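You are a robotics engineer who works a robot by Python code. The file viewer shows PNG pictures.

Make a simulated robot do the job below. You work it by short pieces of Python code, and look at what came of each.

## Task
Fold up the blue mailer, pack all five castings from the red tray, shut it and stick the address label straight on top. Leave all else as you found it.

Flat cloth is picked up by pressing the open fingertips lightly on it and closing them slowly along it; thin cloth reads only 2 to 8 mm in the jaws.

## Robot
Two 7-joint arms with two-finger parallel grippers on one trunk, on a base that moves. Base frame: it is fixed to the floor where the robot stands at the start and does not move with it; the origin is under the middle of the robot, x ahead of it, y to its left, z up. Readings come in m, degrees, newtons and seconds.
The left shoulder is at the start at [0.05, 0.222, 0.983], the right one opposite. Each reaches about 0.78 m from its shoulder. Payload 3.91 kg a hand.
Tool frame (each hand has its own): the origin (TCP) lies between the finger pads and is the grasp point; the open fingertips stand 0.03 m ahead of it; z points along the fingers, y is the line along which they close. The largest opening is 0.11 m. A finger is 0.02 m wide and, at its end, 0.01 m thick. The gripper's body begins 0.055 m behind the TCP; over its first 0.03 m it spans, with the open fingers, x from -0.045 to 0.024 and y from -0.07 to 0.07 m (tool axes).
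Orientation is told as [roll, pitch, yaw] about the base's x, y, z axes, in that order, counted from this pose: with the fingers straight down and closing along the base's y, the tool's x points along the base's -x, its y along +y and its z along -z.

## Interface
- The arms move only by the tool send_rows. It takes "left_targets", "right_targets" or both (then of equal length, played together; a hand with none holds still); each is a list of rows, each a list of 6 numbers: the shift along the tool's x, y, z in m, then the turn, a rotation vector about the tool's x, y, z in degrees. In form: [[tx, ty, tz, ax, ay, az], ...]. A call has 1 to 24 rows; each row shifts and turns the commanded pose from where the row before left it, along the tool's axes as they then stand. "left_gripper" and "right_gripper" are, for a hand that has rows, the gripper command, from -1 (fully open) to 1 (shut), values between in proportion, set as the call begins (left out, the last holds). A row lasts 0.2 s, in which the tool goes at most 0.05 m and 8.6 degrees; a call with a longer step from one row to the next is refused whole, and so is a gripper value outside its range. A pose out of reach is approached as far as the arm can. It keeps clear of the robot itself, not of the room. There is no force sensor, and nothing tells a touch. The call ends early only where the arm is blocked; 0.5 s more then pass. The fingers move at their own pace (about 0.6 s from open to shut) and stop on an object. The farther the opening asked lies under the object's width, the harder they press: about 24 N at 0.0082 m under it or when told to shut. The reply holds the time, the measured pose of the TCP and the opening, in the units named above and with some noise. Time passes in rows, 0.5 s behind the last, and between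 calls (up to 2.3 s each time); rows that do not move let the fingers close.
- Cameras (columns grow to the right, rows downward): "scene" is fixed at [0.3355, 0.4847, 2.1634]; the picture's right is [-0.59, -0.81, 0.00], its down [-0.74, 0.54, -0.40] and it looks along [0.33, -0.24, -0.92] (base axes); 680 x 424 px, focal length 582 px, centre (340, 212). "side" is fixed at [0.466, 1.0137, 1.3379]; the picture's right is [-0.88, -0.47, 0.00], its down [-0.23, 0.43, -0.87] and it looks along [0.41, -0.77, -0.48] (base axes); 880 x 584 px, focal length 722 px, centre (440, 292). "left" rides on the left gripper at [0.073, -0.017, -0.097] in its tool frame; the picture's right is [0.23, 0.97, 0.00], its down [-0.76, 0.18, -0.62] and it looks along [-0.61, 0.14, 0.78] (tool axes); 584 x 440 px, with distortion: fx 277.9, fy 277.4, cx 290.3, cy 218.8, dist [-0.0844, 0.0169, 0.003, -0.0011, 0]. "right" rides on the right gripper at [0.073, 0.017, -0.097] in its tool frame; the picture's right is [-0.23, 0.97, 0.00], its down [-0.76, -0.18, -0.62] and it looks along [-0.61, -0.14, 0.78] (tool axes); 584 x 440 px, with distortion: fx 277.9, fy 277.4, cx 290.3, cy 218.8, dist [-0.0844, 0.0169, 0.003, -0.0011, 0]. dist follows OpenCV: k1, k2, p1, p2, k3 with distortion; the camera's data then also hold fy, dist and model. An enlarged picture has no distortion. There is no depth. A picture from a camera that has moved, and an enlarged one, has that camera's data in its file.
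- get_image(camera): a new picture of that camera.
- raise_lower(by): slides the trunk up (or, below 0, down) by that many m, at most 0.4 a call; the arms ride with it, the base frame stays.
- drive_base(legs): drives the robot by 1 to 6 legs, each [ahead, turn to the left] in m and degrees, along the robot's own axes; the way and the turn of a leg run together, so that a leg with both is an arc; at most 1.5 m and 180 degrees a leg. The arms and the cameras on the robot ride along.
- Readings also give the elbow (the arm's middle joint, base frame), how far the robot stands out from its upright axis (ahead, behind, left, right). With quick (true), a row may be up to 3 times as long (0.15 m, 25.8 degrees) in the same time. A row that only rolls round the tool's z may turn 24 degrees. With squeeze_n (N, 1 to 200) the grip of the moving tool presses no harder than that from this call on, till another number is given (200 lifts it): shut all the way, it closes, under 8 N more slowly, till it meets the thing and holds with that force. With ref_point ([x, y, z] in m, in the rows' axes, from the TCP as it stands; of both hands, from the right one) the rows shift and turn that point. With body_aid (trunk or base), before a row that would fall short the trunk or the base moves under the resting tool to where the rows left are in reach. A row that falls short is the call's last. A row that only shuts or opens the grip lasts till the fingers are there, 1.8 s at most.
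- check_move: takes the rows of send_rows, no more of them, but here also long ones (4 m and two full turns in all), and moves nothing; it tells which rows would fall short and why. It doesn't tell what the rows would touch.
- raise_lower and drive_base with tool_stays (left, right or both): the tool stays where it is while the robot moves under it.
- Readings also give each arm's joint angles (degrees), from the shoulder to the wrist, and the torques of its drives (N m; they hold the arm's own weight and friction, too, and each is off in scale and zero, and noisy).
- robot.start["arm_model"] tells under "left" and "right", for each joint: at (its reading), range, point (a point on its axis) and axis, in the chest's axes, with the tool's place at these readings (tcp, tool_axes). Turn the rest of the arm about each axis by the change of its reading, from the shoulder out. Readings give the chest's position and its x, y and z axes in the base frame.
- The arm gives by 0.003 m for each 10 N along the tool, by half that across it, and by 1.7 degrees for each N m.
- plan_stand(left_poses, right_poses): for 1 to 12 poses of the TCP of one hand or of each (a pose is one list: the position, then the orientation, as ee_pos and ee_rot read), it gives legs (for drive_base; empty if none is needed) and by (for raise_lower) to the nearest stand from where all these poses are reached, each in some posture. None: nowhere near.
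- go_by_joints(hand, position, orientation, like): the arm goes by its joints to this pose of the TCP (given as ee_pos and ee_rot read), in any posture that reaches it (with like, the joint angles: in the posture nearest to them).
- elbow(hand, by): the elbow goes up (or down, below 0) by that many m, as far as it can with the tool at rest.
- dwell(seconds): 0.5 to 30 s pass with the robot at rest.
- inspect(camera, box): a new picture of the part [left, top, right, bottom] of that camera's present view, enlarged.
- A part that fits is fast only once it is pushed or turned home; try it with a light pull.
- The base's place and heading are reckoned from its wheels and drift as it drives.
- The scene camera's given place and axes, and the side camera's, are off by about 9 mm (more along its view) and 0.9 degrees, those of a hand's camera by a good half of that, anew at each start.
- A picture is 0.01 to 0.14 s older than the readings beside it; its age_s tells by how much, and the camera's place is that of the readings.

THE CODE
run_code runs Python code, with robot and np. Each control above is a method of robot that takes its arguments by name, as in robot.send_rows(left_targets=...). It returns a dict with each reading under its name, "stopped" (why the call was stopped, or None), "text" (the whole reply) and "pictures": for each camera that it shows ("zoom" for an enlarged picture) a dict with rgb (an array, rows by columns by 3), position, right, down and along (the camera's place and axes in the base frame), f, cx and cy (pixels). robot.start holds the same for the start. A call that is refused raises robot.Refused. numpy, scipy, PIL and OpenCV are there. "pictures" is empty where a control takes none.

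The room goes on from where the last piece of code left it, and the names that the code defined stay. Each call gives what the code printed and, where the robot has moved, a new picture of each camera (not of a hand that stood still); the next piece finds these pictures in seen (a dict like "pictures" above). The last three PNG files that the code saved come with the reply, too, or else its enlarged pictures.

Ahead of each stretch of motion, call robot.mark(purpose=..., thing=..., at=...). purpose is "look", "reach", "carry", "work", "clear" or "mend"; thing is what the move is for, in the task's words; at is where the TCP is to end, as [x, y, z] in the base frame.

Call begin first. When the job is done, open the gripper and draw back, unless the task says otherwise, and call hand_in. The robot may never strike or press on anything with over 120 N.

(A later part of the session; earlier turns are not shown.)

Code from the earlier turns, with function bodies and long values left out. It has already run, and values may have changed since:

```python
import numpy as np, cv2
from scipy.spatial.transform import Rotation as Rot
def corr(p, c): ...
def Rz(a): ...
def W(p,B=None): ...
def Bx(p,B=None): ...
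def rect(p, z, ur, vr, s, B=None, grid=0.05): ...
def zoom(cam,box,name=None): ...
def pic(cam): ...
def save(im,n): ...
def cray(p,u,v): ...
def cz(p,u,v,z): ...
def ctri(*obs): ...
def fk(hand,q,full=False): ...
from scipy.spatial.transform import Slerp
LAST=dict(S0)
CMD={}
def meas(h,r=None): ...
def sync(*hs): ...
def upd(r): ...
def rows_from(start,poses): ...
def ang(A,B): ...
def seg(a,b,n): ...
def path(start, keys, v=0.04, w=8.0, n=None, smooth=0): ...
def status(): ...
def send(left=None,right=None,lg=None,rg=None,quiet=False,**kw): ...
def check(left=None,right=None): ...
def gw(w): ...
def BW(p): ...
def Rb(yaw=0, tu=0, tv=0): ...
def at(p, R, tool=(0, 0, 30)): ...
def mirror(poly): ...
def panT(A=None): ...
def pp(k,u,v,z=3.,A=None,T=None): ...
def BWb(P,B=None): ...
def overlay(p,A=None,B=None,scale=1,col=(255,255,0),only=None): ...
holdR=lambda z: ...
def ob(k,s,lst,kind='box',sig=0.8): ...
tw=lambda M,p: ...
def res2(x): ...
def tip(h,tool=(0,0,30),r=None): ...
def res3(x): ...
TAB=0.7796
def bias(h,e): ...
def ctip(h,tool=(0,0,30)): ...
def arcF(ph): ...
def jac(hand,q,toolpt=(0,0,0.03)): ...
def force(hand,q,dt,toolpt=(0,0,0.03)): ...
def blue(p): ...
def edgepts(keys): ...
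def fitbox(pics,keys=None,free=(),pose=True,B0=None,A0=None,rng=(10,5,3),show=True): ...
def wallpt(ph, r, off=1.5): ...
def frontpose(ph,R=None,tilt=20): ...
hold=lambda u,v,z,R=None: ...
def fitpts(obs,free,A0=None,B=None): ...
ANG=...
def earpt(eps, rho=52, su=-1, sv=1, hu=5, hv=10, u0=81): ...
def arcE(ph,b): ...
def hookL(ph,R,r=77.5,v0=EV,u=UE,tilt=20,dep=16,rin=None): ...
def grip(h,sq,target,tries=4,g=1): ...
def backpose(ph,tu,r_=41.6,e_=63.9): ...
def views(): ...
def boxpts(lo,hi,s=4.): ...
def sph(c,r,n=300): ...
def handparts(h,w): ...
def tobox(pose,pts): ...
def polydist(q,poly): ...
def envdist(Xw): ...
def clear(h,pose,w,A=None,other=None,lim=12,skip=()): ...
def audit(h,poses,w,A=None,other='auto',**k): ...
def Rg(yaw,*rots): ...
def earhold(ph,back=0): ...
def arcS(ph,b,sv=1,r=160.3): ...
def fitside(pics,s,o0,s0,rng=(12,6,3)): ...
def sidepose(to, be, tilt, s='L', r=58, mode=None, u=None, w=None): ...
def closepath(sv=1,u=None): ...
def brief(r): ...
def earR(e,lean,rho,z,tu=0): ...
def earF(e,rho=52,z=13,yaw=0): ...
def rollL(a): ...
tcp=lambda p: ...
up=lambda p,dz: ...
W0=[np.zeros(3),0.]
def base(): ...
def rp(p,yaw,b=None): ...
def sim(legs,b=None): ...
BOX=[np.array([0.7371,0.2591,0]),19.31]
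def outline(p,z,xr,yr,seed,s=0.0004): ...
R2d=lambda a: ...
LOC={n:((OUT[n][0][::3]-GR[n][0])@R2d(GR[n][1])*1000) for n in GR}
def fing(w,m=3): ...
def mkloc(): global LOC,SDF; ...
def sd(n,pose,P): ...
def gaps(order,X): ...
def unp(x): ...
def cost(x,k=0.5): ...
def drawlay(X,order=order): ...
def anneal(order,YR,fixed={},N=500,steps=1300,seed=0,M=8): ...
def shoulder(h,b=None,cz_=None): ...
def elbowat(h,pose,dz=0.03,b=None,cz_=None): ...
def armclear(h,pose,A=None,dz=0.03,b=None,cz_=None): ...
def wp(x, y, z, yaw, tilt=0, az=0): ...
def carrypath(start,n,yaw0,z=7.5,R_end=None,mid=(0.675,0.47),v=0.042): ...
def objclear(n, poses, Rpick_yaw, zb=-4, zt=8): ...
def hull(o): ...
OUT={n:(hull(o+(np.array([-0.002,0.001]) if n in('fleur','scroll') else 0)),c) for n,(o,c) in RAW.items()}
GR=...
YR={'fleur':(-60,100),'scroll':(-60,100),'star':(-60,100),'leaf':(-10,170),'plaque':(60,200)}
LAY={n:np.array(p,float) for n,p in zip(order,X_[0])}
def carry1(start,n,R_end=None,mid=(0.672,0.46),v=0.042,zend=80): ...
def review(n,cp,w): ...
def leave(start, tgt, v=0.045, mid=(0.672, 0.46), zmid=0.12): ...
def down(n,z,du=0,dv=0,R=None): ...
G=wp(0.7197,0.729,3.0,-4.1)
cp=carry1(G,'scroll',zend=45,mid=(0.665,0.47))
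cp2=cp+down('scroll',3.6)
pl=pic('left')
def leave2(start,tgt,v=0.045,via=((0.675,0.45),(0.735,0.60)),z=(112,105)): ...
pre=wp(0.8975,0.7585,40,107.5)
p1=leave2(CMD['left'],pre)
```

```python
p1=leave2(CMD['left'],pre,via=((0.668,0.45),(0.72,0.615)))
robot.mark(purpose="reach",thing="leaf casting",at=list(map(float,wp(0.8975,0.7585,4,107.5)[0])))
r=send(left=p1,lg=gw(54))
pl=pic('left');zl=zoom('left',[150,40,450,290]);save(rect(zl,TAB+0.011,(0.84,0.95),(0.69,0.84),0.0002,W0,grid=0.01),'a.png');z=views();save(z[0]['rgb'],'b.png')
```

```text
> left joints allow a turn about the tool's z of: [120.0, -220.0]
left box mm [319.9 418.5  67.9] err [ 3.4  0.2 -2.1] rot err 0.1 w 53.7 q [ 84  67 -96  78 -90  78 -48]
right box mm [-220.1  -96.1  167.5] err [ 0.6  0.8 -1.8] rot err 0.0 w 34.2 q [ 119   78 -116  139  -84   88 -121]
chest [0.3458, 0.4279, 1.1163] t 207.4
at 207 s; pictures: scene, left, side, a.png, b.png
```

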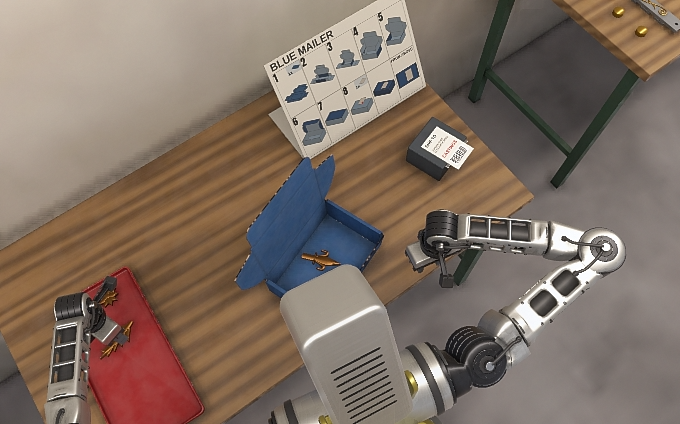

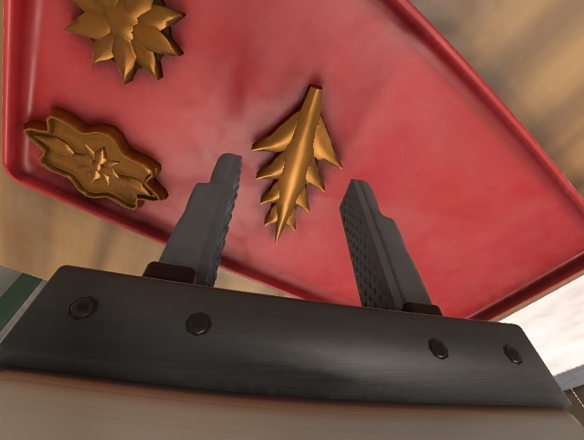

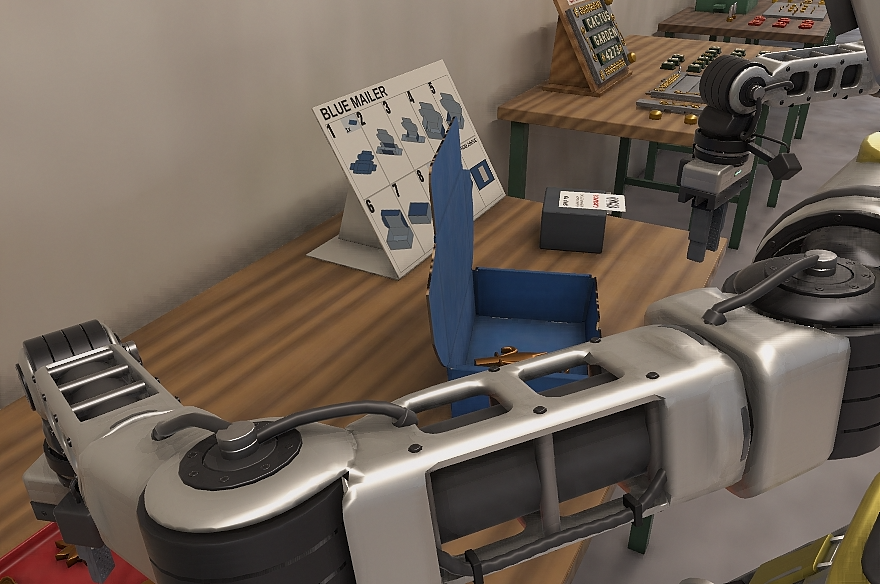

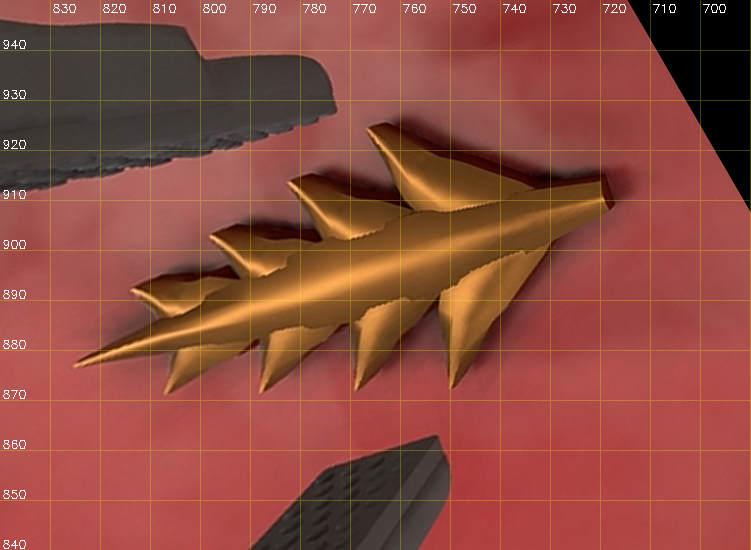

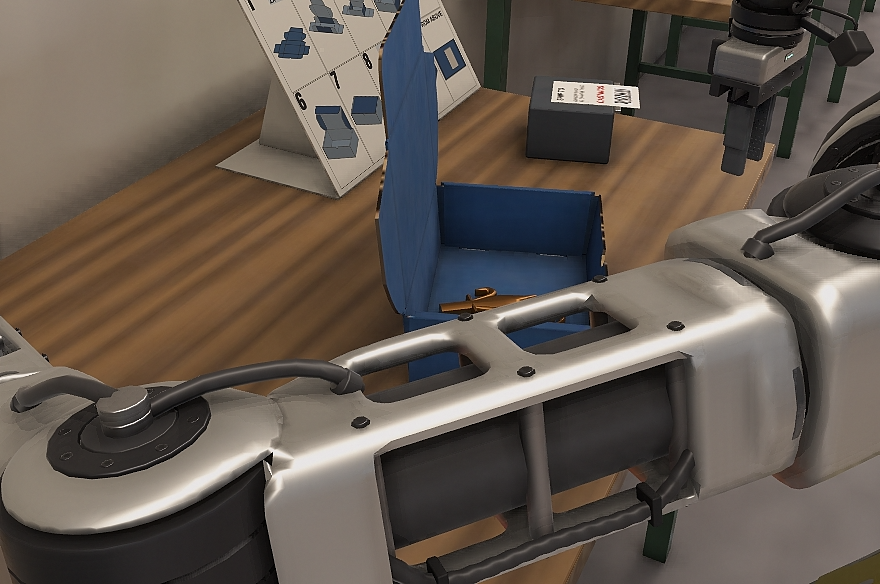

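```python
zq=zoom('left',[0,0,220,230],'b.png')
a=rect(zq,TAB+0.016,(0.94,1.07),(0.70,0.88),0.0002,W0,grid=0.01);save(a,'a.png')
o,c,A=outline(zl,TAB+0.011,(0.86,0.935),(0.705,0.835),(0.897,0.765));print(c,A)
lf=np.array([(924.8,766),(914,782),(903,798),(892.5,813.5),(877,825.5),(871.5,807),(872,750),(900.5,730),(909,718),(915,719.5)])/1000
OUT['leaf']=(hull(lf),c);GR['leaf']=((0.8984,0.7662),90.,53);mkloc()
LAY['fleur']=np.array([17.3,-8.9,20.]);LAY['scroll']=np.array([-35.,45.6,90.2])
order=['fleur','scroll','leaf','star','plaque'];YR['leaf']=(-30,120);YR['star']=(-40,100)
X_,E_=anneal(order,YR,fixed={n:LAY[n] for n in order[:2]},N=200,steps=750,M=6);print(E_[:8].round())
for x in X_[:6]: print(gaps(order,unp(x.ravel().astype(float))).min().round(1),x.ravel().round(0),[armclear('left',at((*p[:2],5.5),Rb(p[2])),dz=-0.04)[0][0] for p in x])
save(np.vstack([np.hstack([drawlay(unp(x.ravel()),order) for x in X_[i:i+3]]) for i in(0,3)]),'c.png')
```

```text
[0.8962 0.7668] 2480.96
[13. 13. 13. 25. 40. 41. 41. 42.]
1.9 [ 17.  -9.  20. -35.  46.  90.  32.  58.  26.  32. -68. -27. -32. -66. 126.] [10, 32, 4, 27, 50]
2.3 [ 17.  -9.  20. -35.  46.  90.  31.  58.  25.  32. -67. -27. -32. -69. 134.] [10, 32, 5, 26, 52]
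2.0 [ 17.  -9.  20. -35.  46.  90.  32.  58.  26.  32. -67. -28. -31. -69. 128.] [10, 32, 4, 26, 51]
1.6 [ 17.  -9.  20. -35.  46.  90.  32.  58.  26.  32. -67. -27. -32. -70.  60.] [10, 32, 4, 26, 52]
1.2 [ 17.  -9.  20. -35.  46.  90.  32.  58.  26.  26. -72.  42. -35. -67. 123.] [10, 32, 4, 33, 51]
0.4 [ 17.  -9.  20. -35.  46.  90.  32.  58.  26.  27. -74.  90. -35. -65. 126.] [10, 32, 4, 34, 51]
at 207 s; pictures: b.png, a.png, c.png
```

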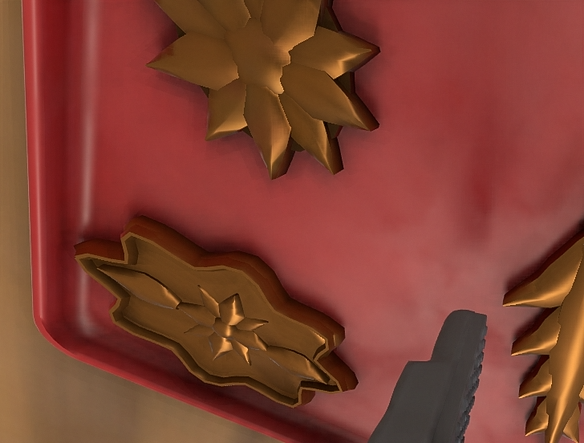

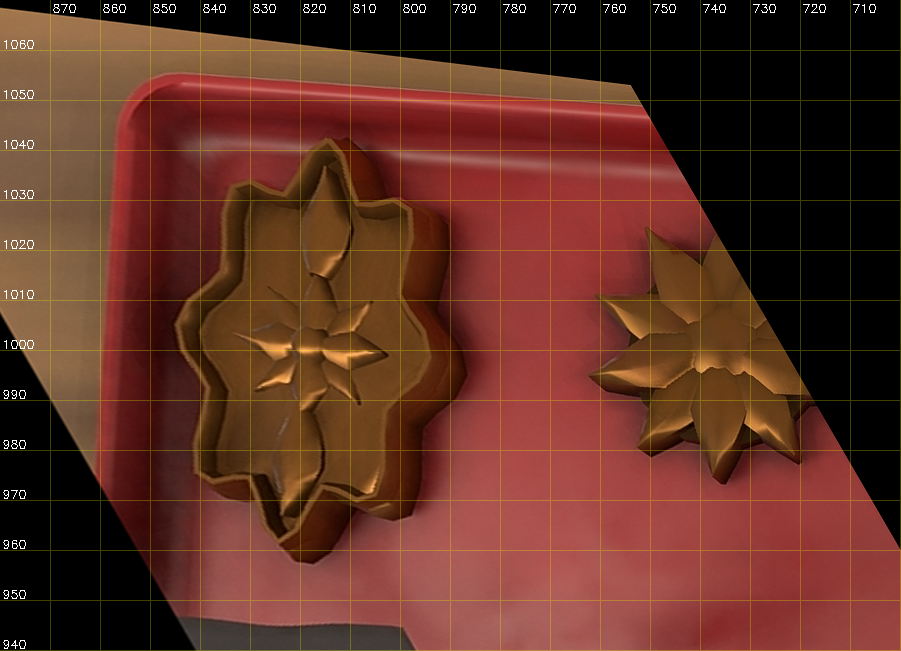

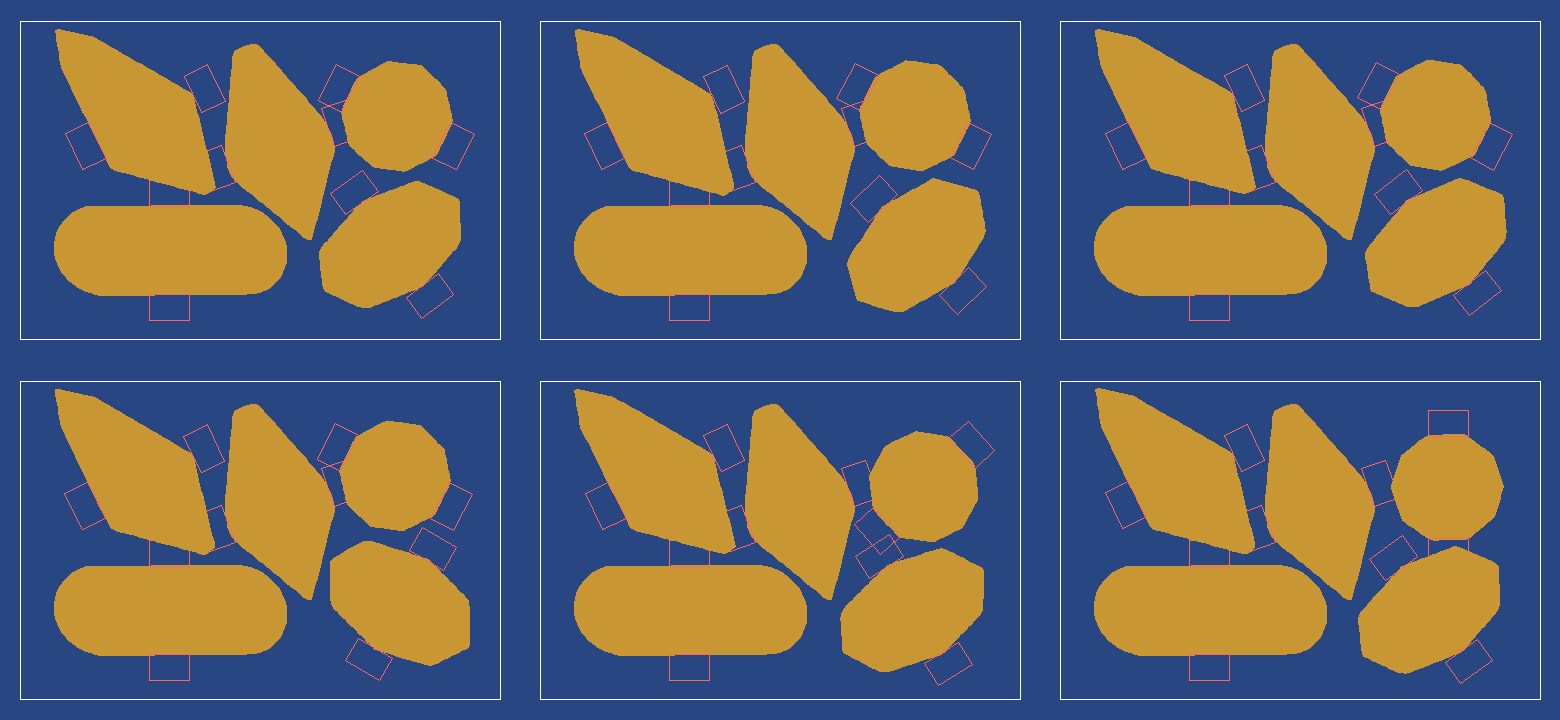

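```python
LAY={n:np.array(p,float) for n,p in zip(order,X_[0])}
def Rt(yaw_w,tilt): return wp(0,0,0,yaw_w,tilt,yaw_w)[1]
Re=Rt(LAY['leaf'][2]+BOX[1],7)
print(armclear('left',at((*LAY['leaf'][:2],5),Re),dz=-0.04))
G=wp(0.8975,0.7662,4.4,90,7,90)
p2=[wp(0.897,0.7615,33,99.8,2.8,99.8),wp(0.8973,0.7655,24,92.5,6,92.5),wp(0.8975,0.7662,15,90,7,90),wp(0.8975,0.7662,7.5,90,7,90),G]
r=send(left=p2,lg=gw(68),quiet=True);print(tip('left')[2],meas('left')[0]+meas('left')[1][:,2]*0.03)
r=send(left=[G],lg=1,squeeze_n=200);print(tip('left')[2])
zl=zoom('left',[170,70,420,280],'a.png')
def carry2(start,n,Re,via=((0.735,0.625),(0.668,0.46)),v=0.042,zend=45):
    u,v_,yb=LAY[n];sl=Slerp([0,1],Rot.from_matrix([start[1],Re]));Rf=lambda f:sl([f]).as_matrix()[0]
    t0=start[0]+start[1][:,2]*0.03;P_=lambda p,f:(np.array(p)-Rf(f)[:,2]*0.03,Rf(f));m=np.array([*via[0],TAB+0.11]);d=m-t0;d[2]=0
    ks=[P_(t0+[0,0,0.03],0),P_(t0+d*0.2+[0,0,0.07],0.12),P_(m,0.5),P_((*via[1],TAB+0.122),0.78),at((u*0.5-16,v_+24,120),Rf(0.96)),at((u-6,v_,100),Re),at((u-2,v_,zend),Re)]
    return [P_(t0+[0,0,0.008],0)]+path(P_(t0+[0,0,0.008],0),ks,v=v,w=8.2,smooth=8)
def review(n,cp,w):
    print(len(cp));audit('left',cp[2:],w,ANG,lim=20,skip=('base',));print('casting',objclear(n,cp,0));print('arm',[armclear('left',p,dz=-0.03)[0][0] for p in cp]);check(left=cp[:24])
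cp=carry2(G,'leaf',Re);review('leaf',cp,53)
```

```text
((16, 'dL'), np.float64(0.448), -92)
5.7173251037822 [0.8993 0.7673 0.7853]
  > left joints allow a turn about the tool's z of: [110.0, -230.0]
left box mm [320.1 422.4  35.5] err [2.2 0.3 1.3] rot err 0.1 w 52.9 q [ 81  64 -99  78 -97  76 -60]
right box mm [-220.2  -96.2  167.5] err [ 0.5  0.7 -1.8] rot err 0.0 w 34.2 q [ 119   78 -116  139  -84   88 -121]
chest [0.3457, 0.4278, 1.1163] t 209.6
5.7172797421166655
17
casting [319, 293, 255, 217, 182, 150, 125, 100, 83, 69, 67, 40, 30, 32, 33, 17, 11]
arm [262, 254, 233, 204, 179, 159, 147, 132, 122, 121, 119, 109, 86, 66, 47, 28, 23]
left every row is in reach
at 210 s; pictures: scene, left, side, a.png
```

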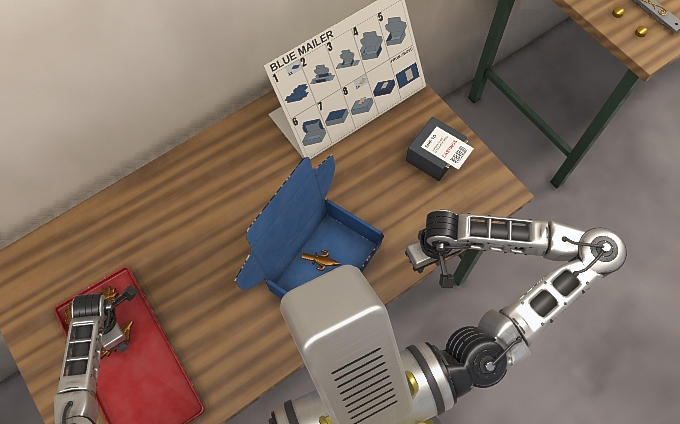

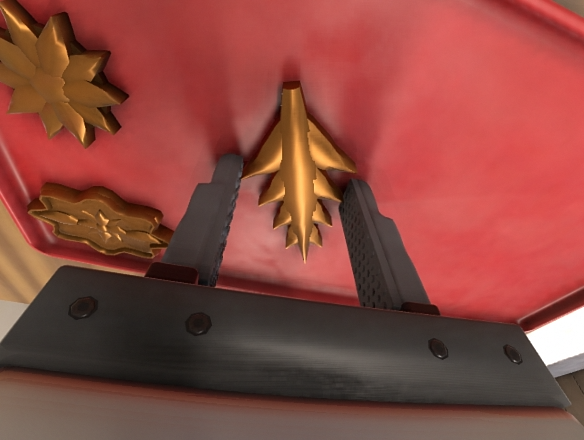

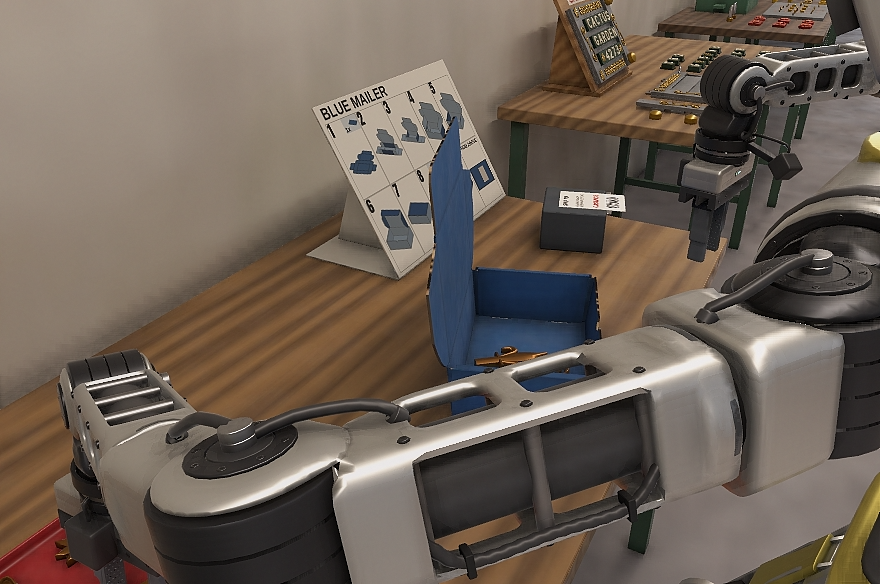

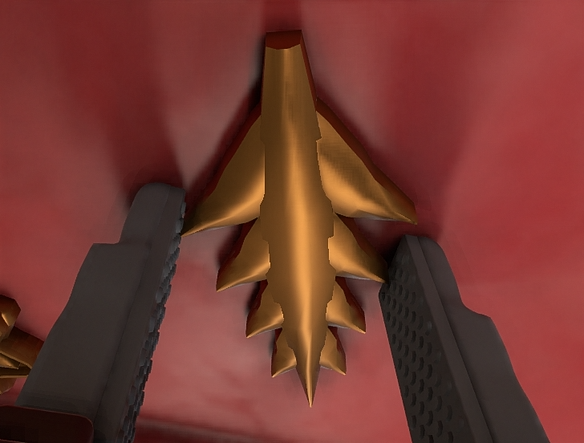

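```python
cp2=cp+down('leaf',4.8,du=-1.5,R=Re)[:1]
robot.mark(purpose="carry",thing="leaf casting into the blue mailer",at=list(map(float,down('leaf',4.8,du=-1.5,R=Re)[-1][0])))
r=send(left=cp2);print(LAST['left_elbow'],tip('left'))
pl=pic('left');save(overlay(pl,scale=1.5),'a.png')
def lay_overlay(p,z=0.011,names=None,s=0.0004):
    im=rect(p,TAB+z,(-0.095,0.095),(-0.13,0.13),s,BOX,grid=0.02);f=lambda P:np.round(np.stack([(130-P[:,1]),(95-P[:,0])],1)/s/1000).astype(np.int32)
    cv2.polylines(im,[f(np.array([(79.5,119.8),(79.5,-119.8),(-79.5,-119.8),(-79.5,119.8)]))],True,(255,255,255))
    for n in names or order: cv2.polylines(im,[f(LOC[n]@R2d(LAY[n][2]).T+LAY[n][:2])],True,(0,255,0))
    return im
save(lay_overlay(pl),'b.png')
```

```text
> left joints allow a turn about the tool's z of: [130.0, -220.0]
left box mm [29.3 56.2 51.7] err [ 2.5  0.1 -1.9] rot err 0.1 w 52.9 q [  84    9 -101   90 -100   84  -38]
right box mm [-219.8  -96.2  167.5] err [ 0.9  0.7 -1.8] rot err 0.0 w 34.2 q [ 119   78 -115  139  -83   88 -121]
chest [0.3454, 0.427, 1.1161] t 213.6
[0.7354, 0.5876, 1.0813] [32.6632 57.771  21.93  ]
at 214 s; pictures: scene, left, side, a.png, b.png
```

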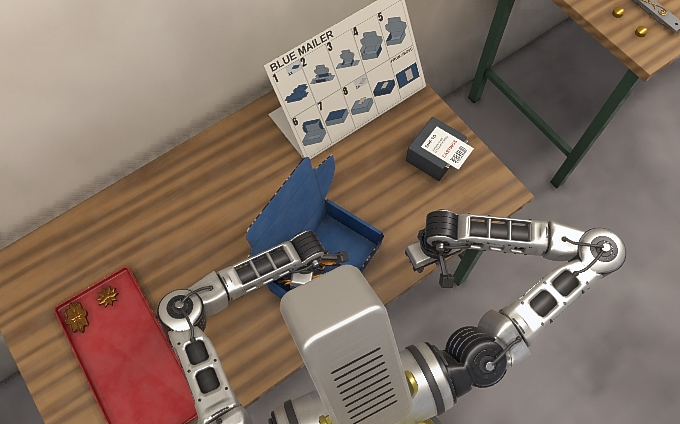

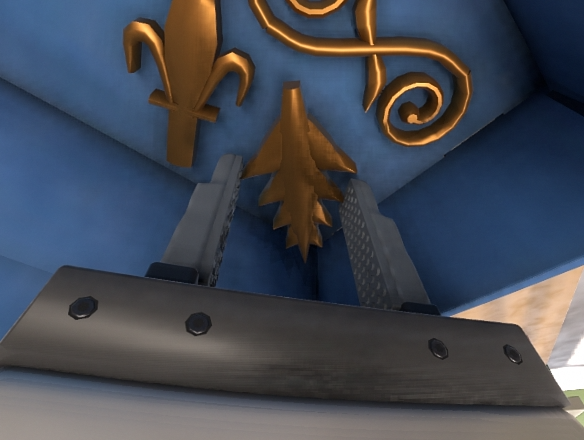

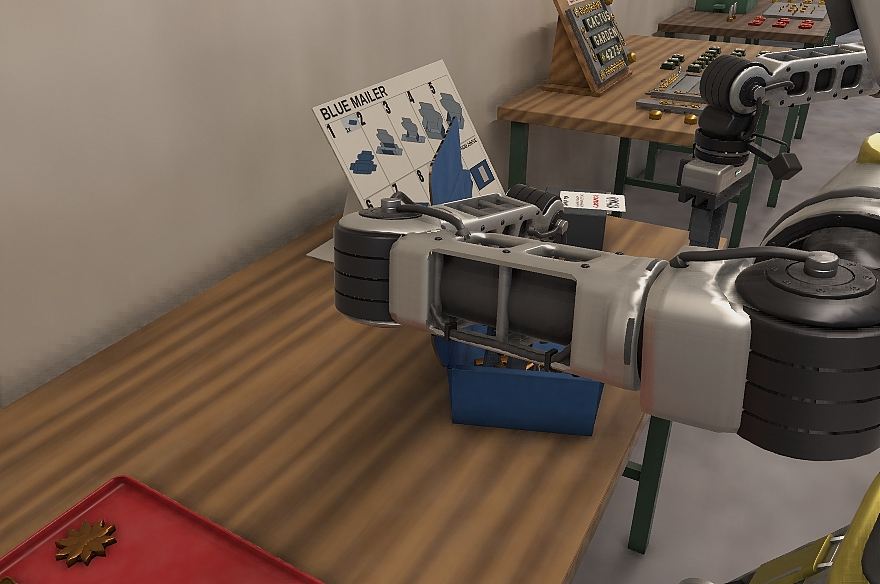

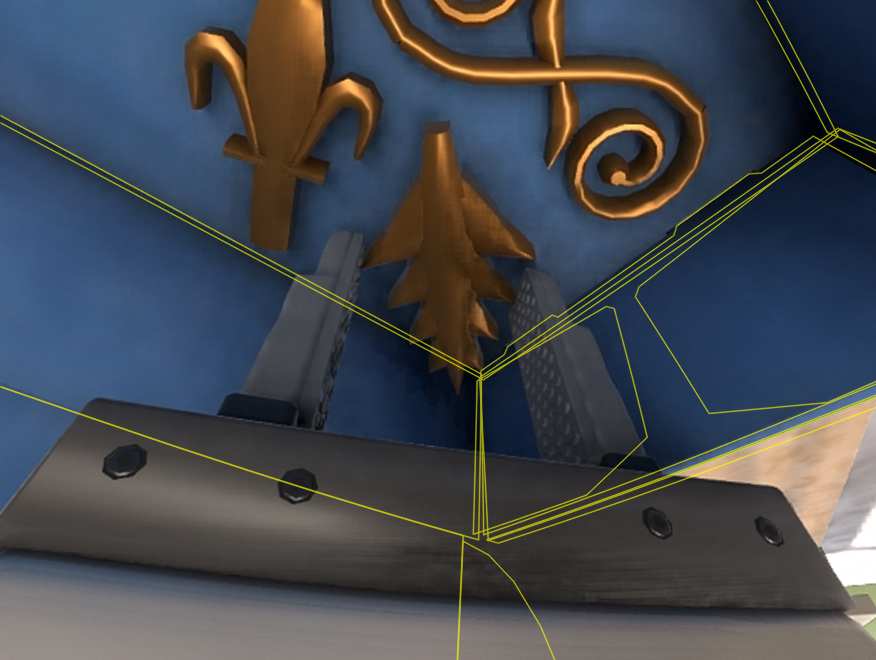

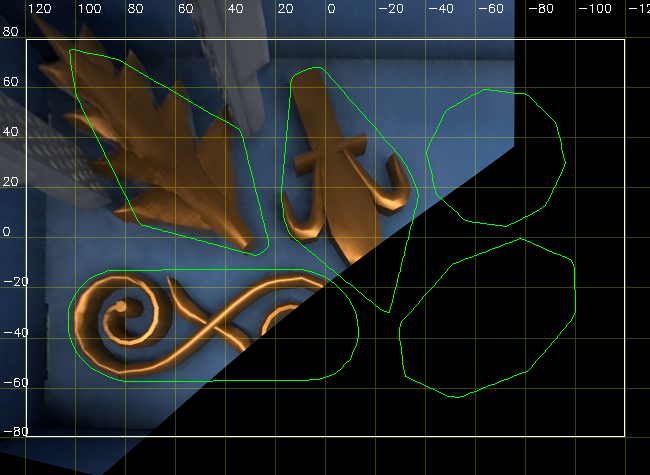

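```python
r=send(left=down('leaf',4.8,du=-3,R=Re)[1:]);t_=tip('left');print(t_)
LAY['leaf'][:2]=t_[:2]
pq=np.array([(1042.5,814),(1033,834),(1004,845.3),(975,841),(962,824),(970,806),(998,794),(1028,798)])/1000
OUT['plaque']=(hull(pq),pq.mean(0));GR['plaque']=((0.999,0.8164),51.,68)
st=np.array([(1.002+0.0275*np.cos(a),0.7365+0.0275*np.sin(a)) for a in np.radians(34+36*np.arange(10))]);OUT['star']=(hull(st),st.mean(0));GR['star']=((1.002,0.7365),34.,52);mkloc()
YR['plaque']=(-65,110);YR['star']=(-45,100)
X_,E_=anneal(order,YR,fixed={n:LAY[n] for n in order[:3]},N=250,steps=500,M=6);print(E_[:12].round())
sel=[]
for x,e in zip(X_,E_):
    if all(np.abs(x-y).max()>18 for y in sel): sel.append(x);print(round(float(e)),x[3:].ravel().round(0),[armclear('left',at((*p[:2],5.5),Rb(p[2])),dz=-0.04)[:2] for p in x[3:]])
    if len(sel)==6: break
save(np.vstack([np.hstack([drawlay(unp(x.ravel()),order) for x in sel[i:i+3]]) for i in(0,3)]),'c.png')
```

```text
> left joints allow a turn about the tool's z of: [130.0, -230.0]
left box mm [26.1 57.8 34.4] err [ 0.8  1.8 -0.2] rot err 0.2 w 52.9 q [  83    8 -102   90 -102   82  -38]
right box mm [-220.   -96.2  167.5] err [ 0.7  0.7 -1.8] rot err 0.0 w 34.2 q [ 119   78 -115  138  -83   88 -121]
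chest [0.3452, 0.4271, 1.1162] t 214.3
[29.4537 59.3861  4.6301]
[35. 35. 36. 38. 40. 41. 42. 43. 44. 44. 45. 46.]
35 [ 34. -68. -28. -37. -60.  26.] [((26, 'tuck'), np.float64(0.56)), ((48, 'tuck'), np.float64(0.534))]
40 [ 28. -69. -35. -40. -62.   3.] [((29, 'tuck'), np.float64(0.56)), ((51, 'tuck'), np.float64(0.535))]
43 [ 24. -73.  91. -42. -62.  -0.] [((34, 'tuck'), np.float64(0.562)), ((52, 'tuck'), np.float64(0.535))]
47 [ 24. -72.  44. -42. -63.  -4.] [((33, 'tuck'), np.float64(0.561)), ((52, 'tuck'), np.float64(0.535))]
61 [ 36. -73.   0. -36. -60.  27.] [((25, 'lid'), np.float64(0.566)), ((48, 'tuck'), np.float64(0.534))]
63 [-43. -67.  18.  23. -71.  51.] [((55, 'tuck'), np.float64(0.54)), ((33, 'tuck'), np.float64(0.56))]
at 214 s; pictures: scene, left, side, c.png
```

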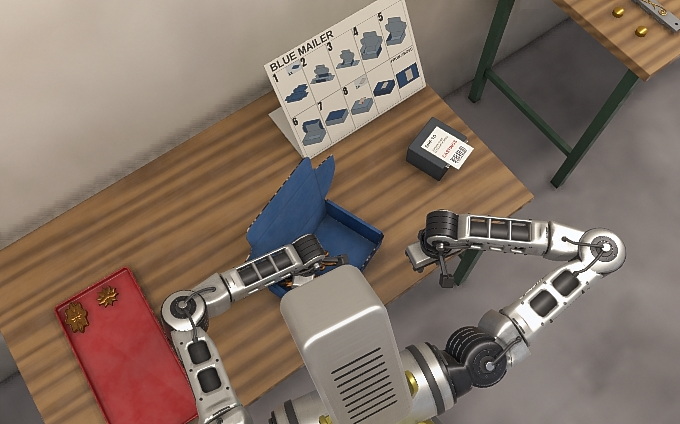

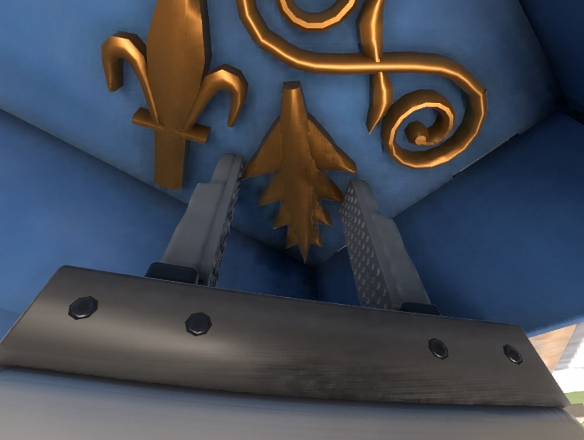

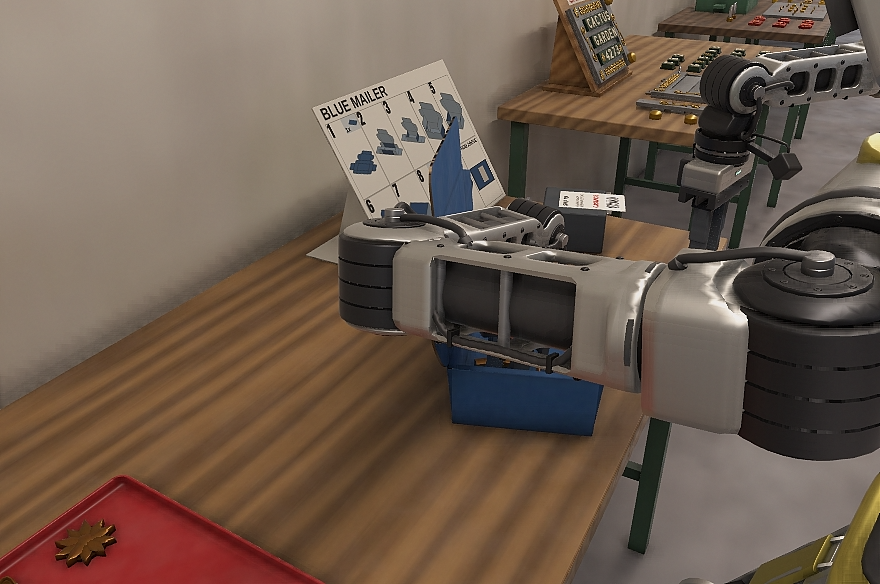

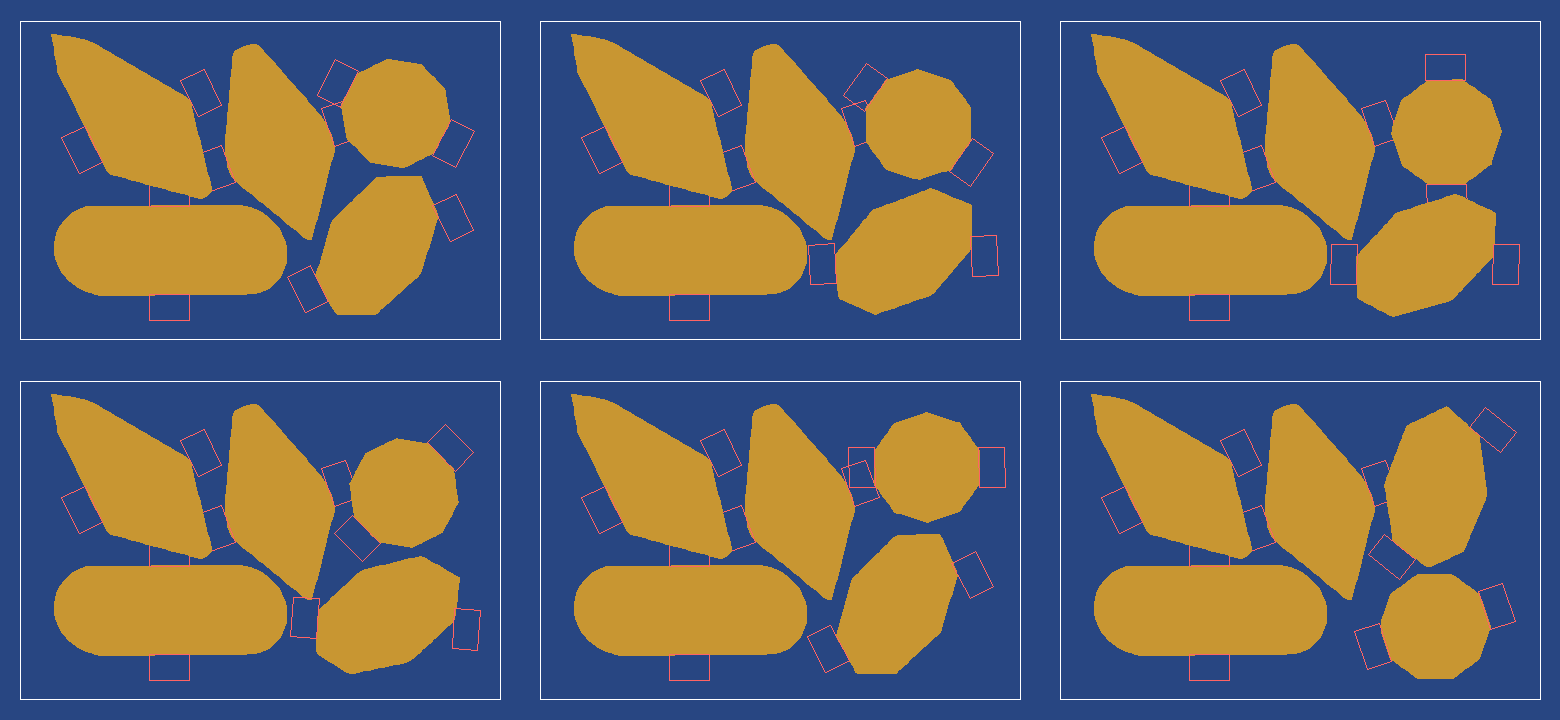

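```python
for n,p in zip(order[3:],sel[0][3:]): LAY[n]=np.array(p,float)
pre=wp(1.0005,0.7365,38,34,6,34)
p1=leave2(CMD['left'],pre,via=((0.675,0.45),(0.745,0.60)))
print(len(p1));audit('left',p1,60,ANG,lim=22,skip=('base',));print([armclear('left',p,dz=-0.03)[0][0] for p in p1],armclear('left',p1[-1]));check(left=p1+[wp(1.002,0.7365,5,34,6,34)])
```

```text
17
  left 0 f+/sL:21 f+/iL:19 f+/table:8 f-/table:8 body/lid:21 body/oL:19 body/sL:16 body/iL:17
  left 1 f+/sL:21 f+/iL:19
  left 7 body/dL:20
  left 15 f+/tray:43 f-/tray:43
  left 16 f+/tray:15 f-/tray:15
[21, 24, 32, 57, 77, 101, 111, 111, 113, 127, 136, 152, 175, 205, 238, 258, 258] ((257, 'dL'), np.float64(0.548), -8)
left every row is in reach
at 214 s; pictures: scene, side
```

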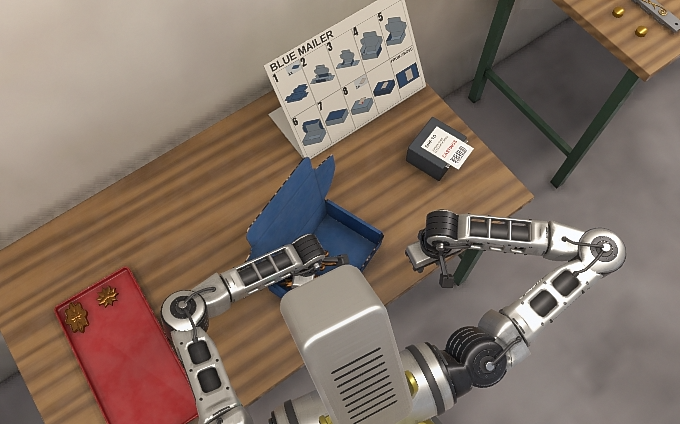

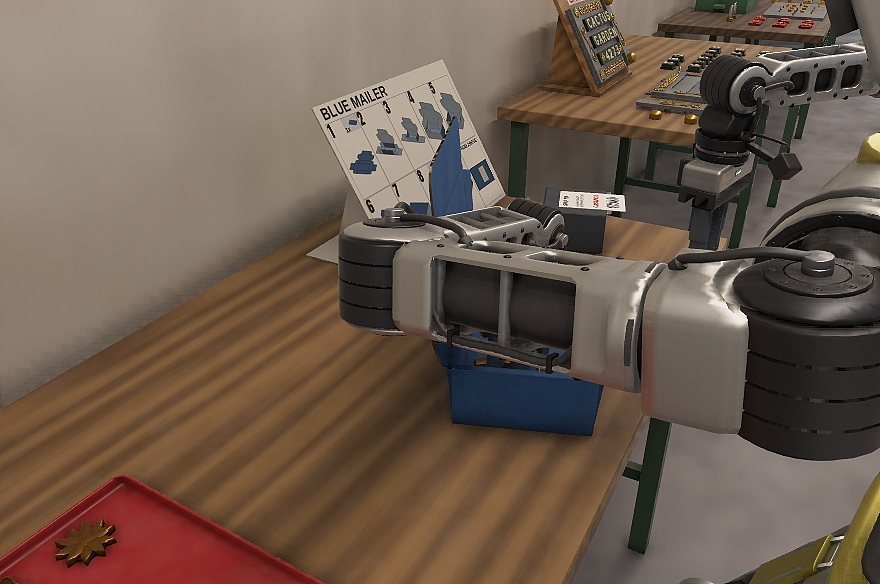

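```python
p1=leave2(CMD['left'],pre,via=((0.668,0.45),(0.735,0.61)))
robot.mark(purpose="reach",thing="star casting",at=list(map(float,wp(1.002,0.7365,5,34,6,34)[0])))
r=send(left=p1,lg=gw(60));print(meas('left')[0]+meas('left')[1][:,2]*0.03)
pl=pic('left');zl=zoom('left',[170,70,584,330]);save(rect(zl,TAB+0.0135,(0.94,1.07),(0.69,0.88),0.0002,W0,grid=0.01),'a.png');z=views();save(z[0]['rgb'],'b.png')
```

```text
> left joints allow a turn about the tool's z of: [40.0, -300.0]
left box mm [403.2 365.2  67.3] err [-0.3  2.6 -0.5] rot err 0.1 w 60.0 q [  85   48  -98   50  -90   75 -130]
right box mm [-220.   -96.2  167.5] err [ 0.7  0.7 -1.8] rot err 0.0 w 34.2 q [ 119   78 -115  138  -83   88 -121]
chest [0.3454, 0.4283, 1.1119] t 218.8
[0.9994 0.7388 0.8171]
at 219 s; pictures: scene, left, side, a.png, b.png
```

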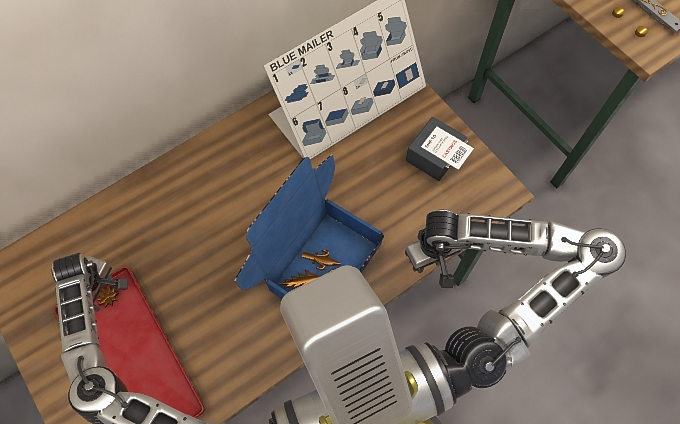

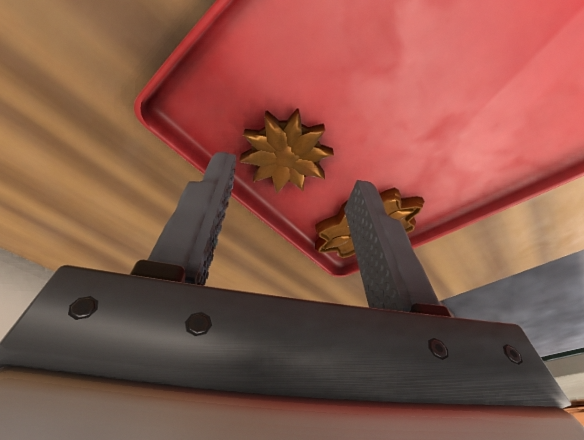

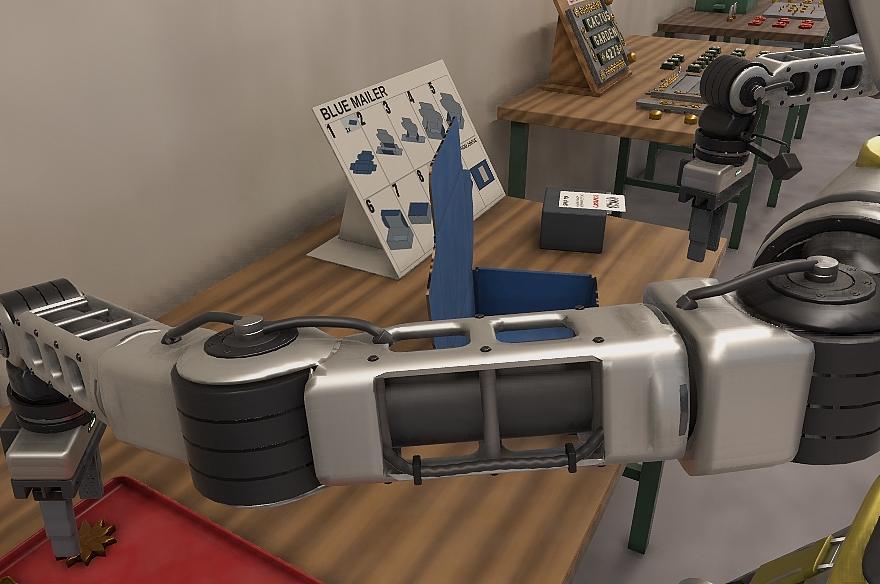

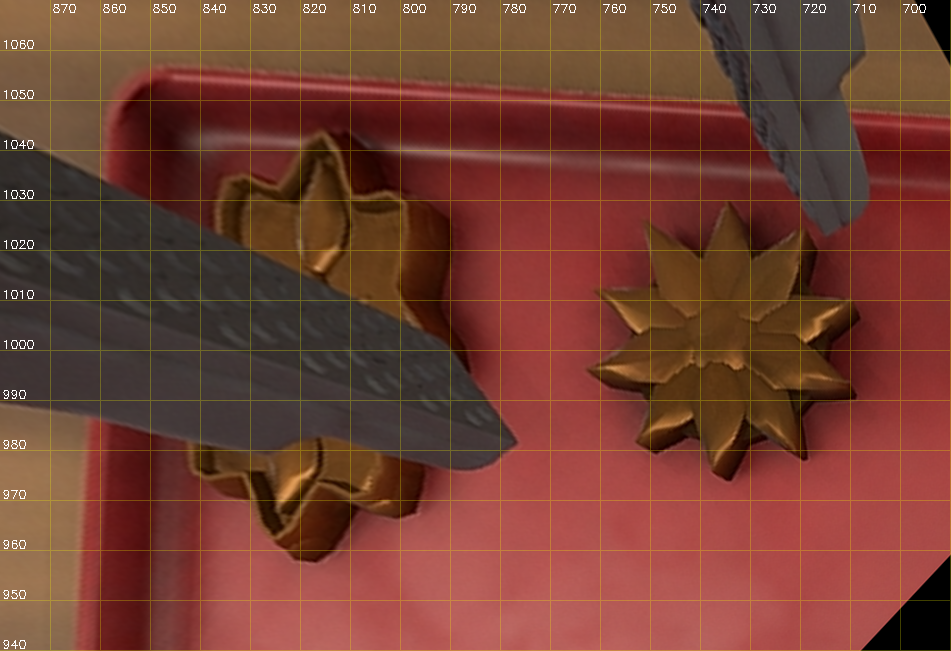

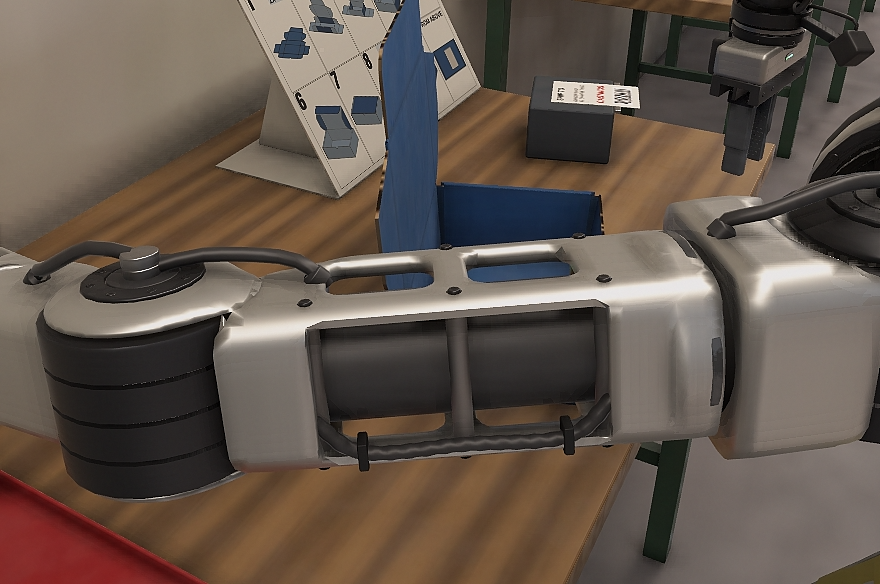

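```python
G=wp(1.0035,0.7345,4.3,34,6,34)
r=send(left=[wp(1.003,0.7345,19,34,6,34),wp(1.0035,0.7345,7.5,34,6,34),G],lg=gw(66),quiet=True);print(tip('left')[2],meas('left')[0]+meas('left')[1][:,2]*0.03)
r=send(left=[G],lg=1,squeeze_n=200);print(tip('left')[2])
zl=zoom('left',[170,70,420,280],'a.png')
Re=Rt(LAY['star'][2]+BOX[1],6)
cp=carry2(G,'star',Re,via=((0.745,0.61),(0.672,0.45)),v=0.044);review('star',cp+down('star',4.6,R=Re),52)
```

```text
5.2589154864848275 [1.0039 0.7366 0.7849]
  > left joints allow a turn about the tool's z of: [40.0, -300.0]
left box mm [406.6 361.9  35.1] err [1.1 2.1 1. ] rot err 0.1 w 52.9 q [  81   44  -98   45  -89   72 -131]
right box mm [-220.   -96.2  167.5] err [ 0.7  0.7 -1.8] rot err 0.0 w 34.2 q [ 119   78 -115  138  -83   88 -121]
chest [0.3454, 0.4283, 1.1119] t 220.8
5.2589154864848275
24
  left 17 f-/sR:18 f-/iR:18
  left 18 f-/eBR:16 f-/oR:19 f-/sR:15 f-/iR:13 body/lid:20
  left 19 f-/eBR:16 f-/oR:19 f-/sR:15 f-/iR:13 body/lid:16
  left 20 f+/table:9 f-/eBR:16 f-/oR:18 f-/sR:14 f-/iR:12 f-/table:9 body/lid:14 body/oR:16 body/sR:14 body/iR:15
  left 21 f+/table:4 f-/eBR:16 f-/oR:18 f-/sR:14 f-/iR:12 f-/table:4 body/B:18 body/lid:14 body/eBR:17 body/oR:11 body/sR:9 body/iR:10
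casting [356, 332, 294, 257, 222, 189, 160, 135, 114, 83, 61, 56, 56, 36, 33, 42, 62, 62, 52, 26, 24, 20, 19, 19]
arm [249, 258, 252, 230, 202, 179, 161, 152, 144, 130, 125, 127, 121, 99, 76, 56, 42, 34, 32, 26, 24, 25, 26, 27]
left every row is in reach
at 221 s; pictures: scene, left, side, a.png
```

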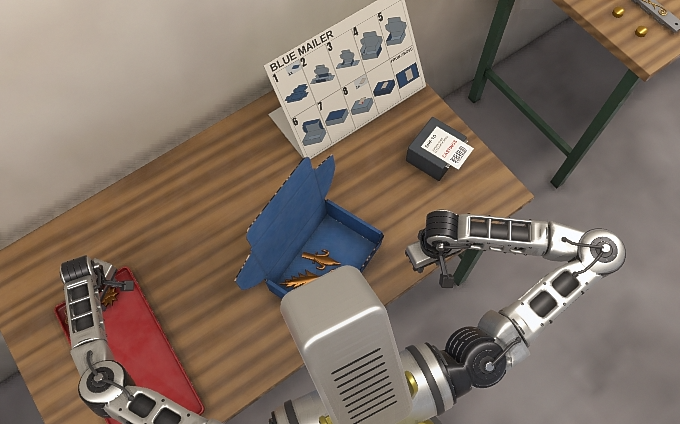

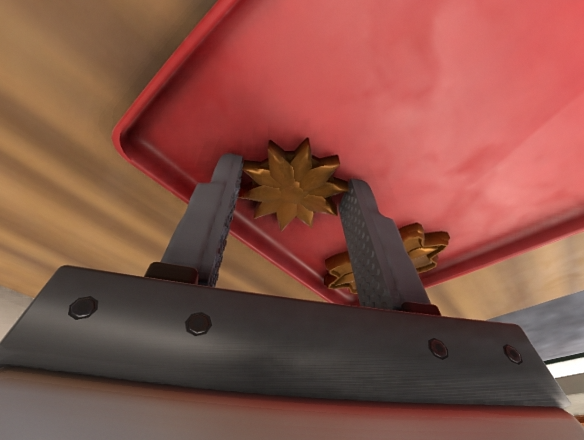

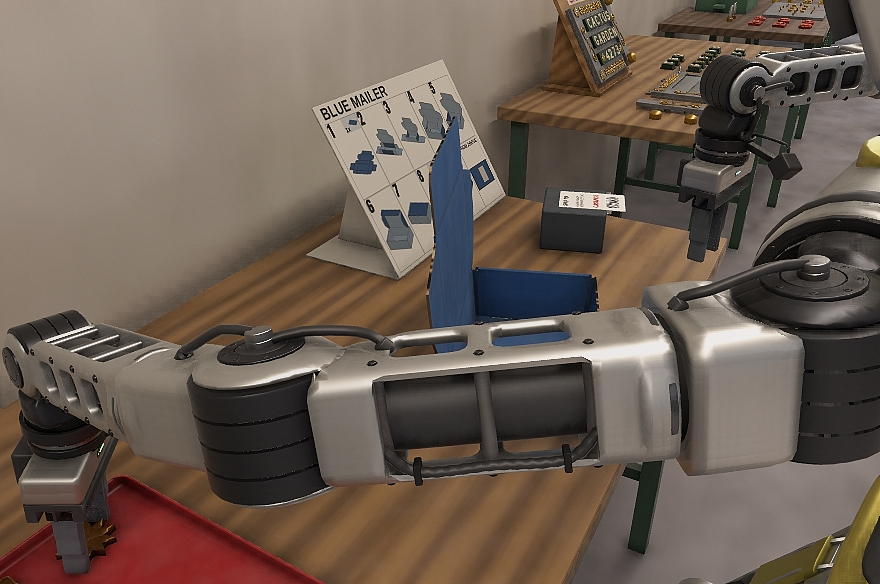

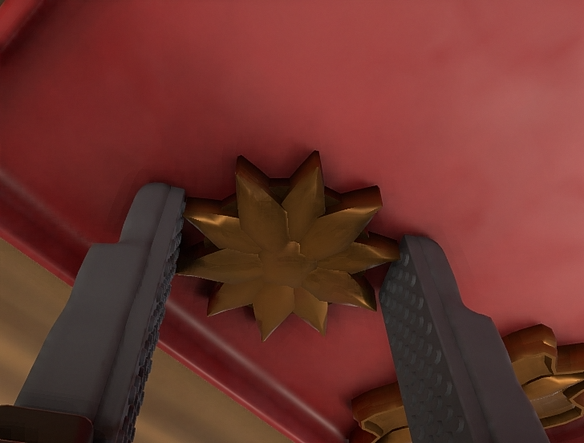

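```python
cp2=cp+down('star',4.6,du=-0.5,dv=-1.5,R=Re)
robot.mark(purpose="carry",thing="star casting into the blue mailer",at=list(map(float,cp2[-1][0])))
r=send(left=cp2);t_=tip('left');print(LAST['left_elbow'],t_)
LAY['star'][:2]=t_[:2]
pl=pic('left');save(lay_overlay(pl),'b.png')
pre=wp(0.998,0.8155,40,51,7,51)
p1=leave2(CMD['left'],pre,via=((0.668,0.45),(0.735,0.62)))
print(len(p1));audit('left',p1,60,ANG,lim=16,skip=('base',));print([armclear('left',p,dz=-0.03)[0][0] for p in p1],armclear('left',p1[-1]));check(left=p1+[wp(0.999,0.8164,5,51,7,51)])
```

```text
> left joints allow a turn about the tool's z of: [60.0, -280.0]
left box mm [ 32.3 -66.8  35.2] err [2.1 0.9 0.8] rot err 0.2 w 52.9 q [  82  -13 -100   53  -98   76 -107]
right box mm [-219.9  -96.3  167.4] err [ 0.7  0.6 -1.9] rot err 0.0 w 34.2 q [ 120   78 -114  138  -82   89 -121]
chest [0.3455, 0.4269, 1.1089] t 226.0
[0.6995, 0.4816, 1.0632] [ 35.1061 -68.2416   5.3644]
21
  left 0 f+/table:8 f-/eBR:11 f-/oR:13 f-/sR:9 f-/iR:7 f-/table:8 body/lid:15 body/oR:15 body/sR:12 body/iR:14
  left 1 f-/eBR:13 f-/oR:14 f-/sR:10 f-/iR:8
  left 20 f+/tray:16 f-/tray:16
[27, 24, 26, 33, 36, 48, 67, 91, 111, 123, 123, 128, 144, 158, 172, 195, 223, 256, 287, 301, 279] ((276, 'dL'), np.float64(0.563), 4)
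left every row is in reach
at 226 s; pictures: scene, left, side, b.png
```

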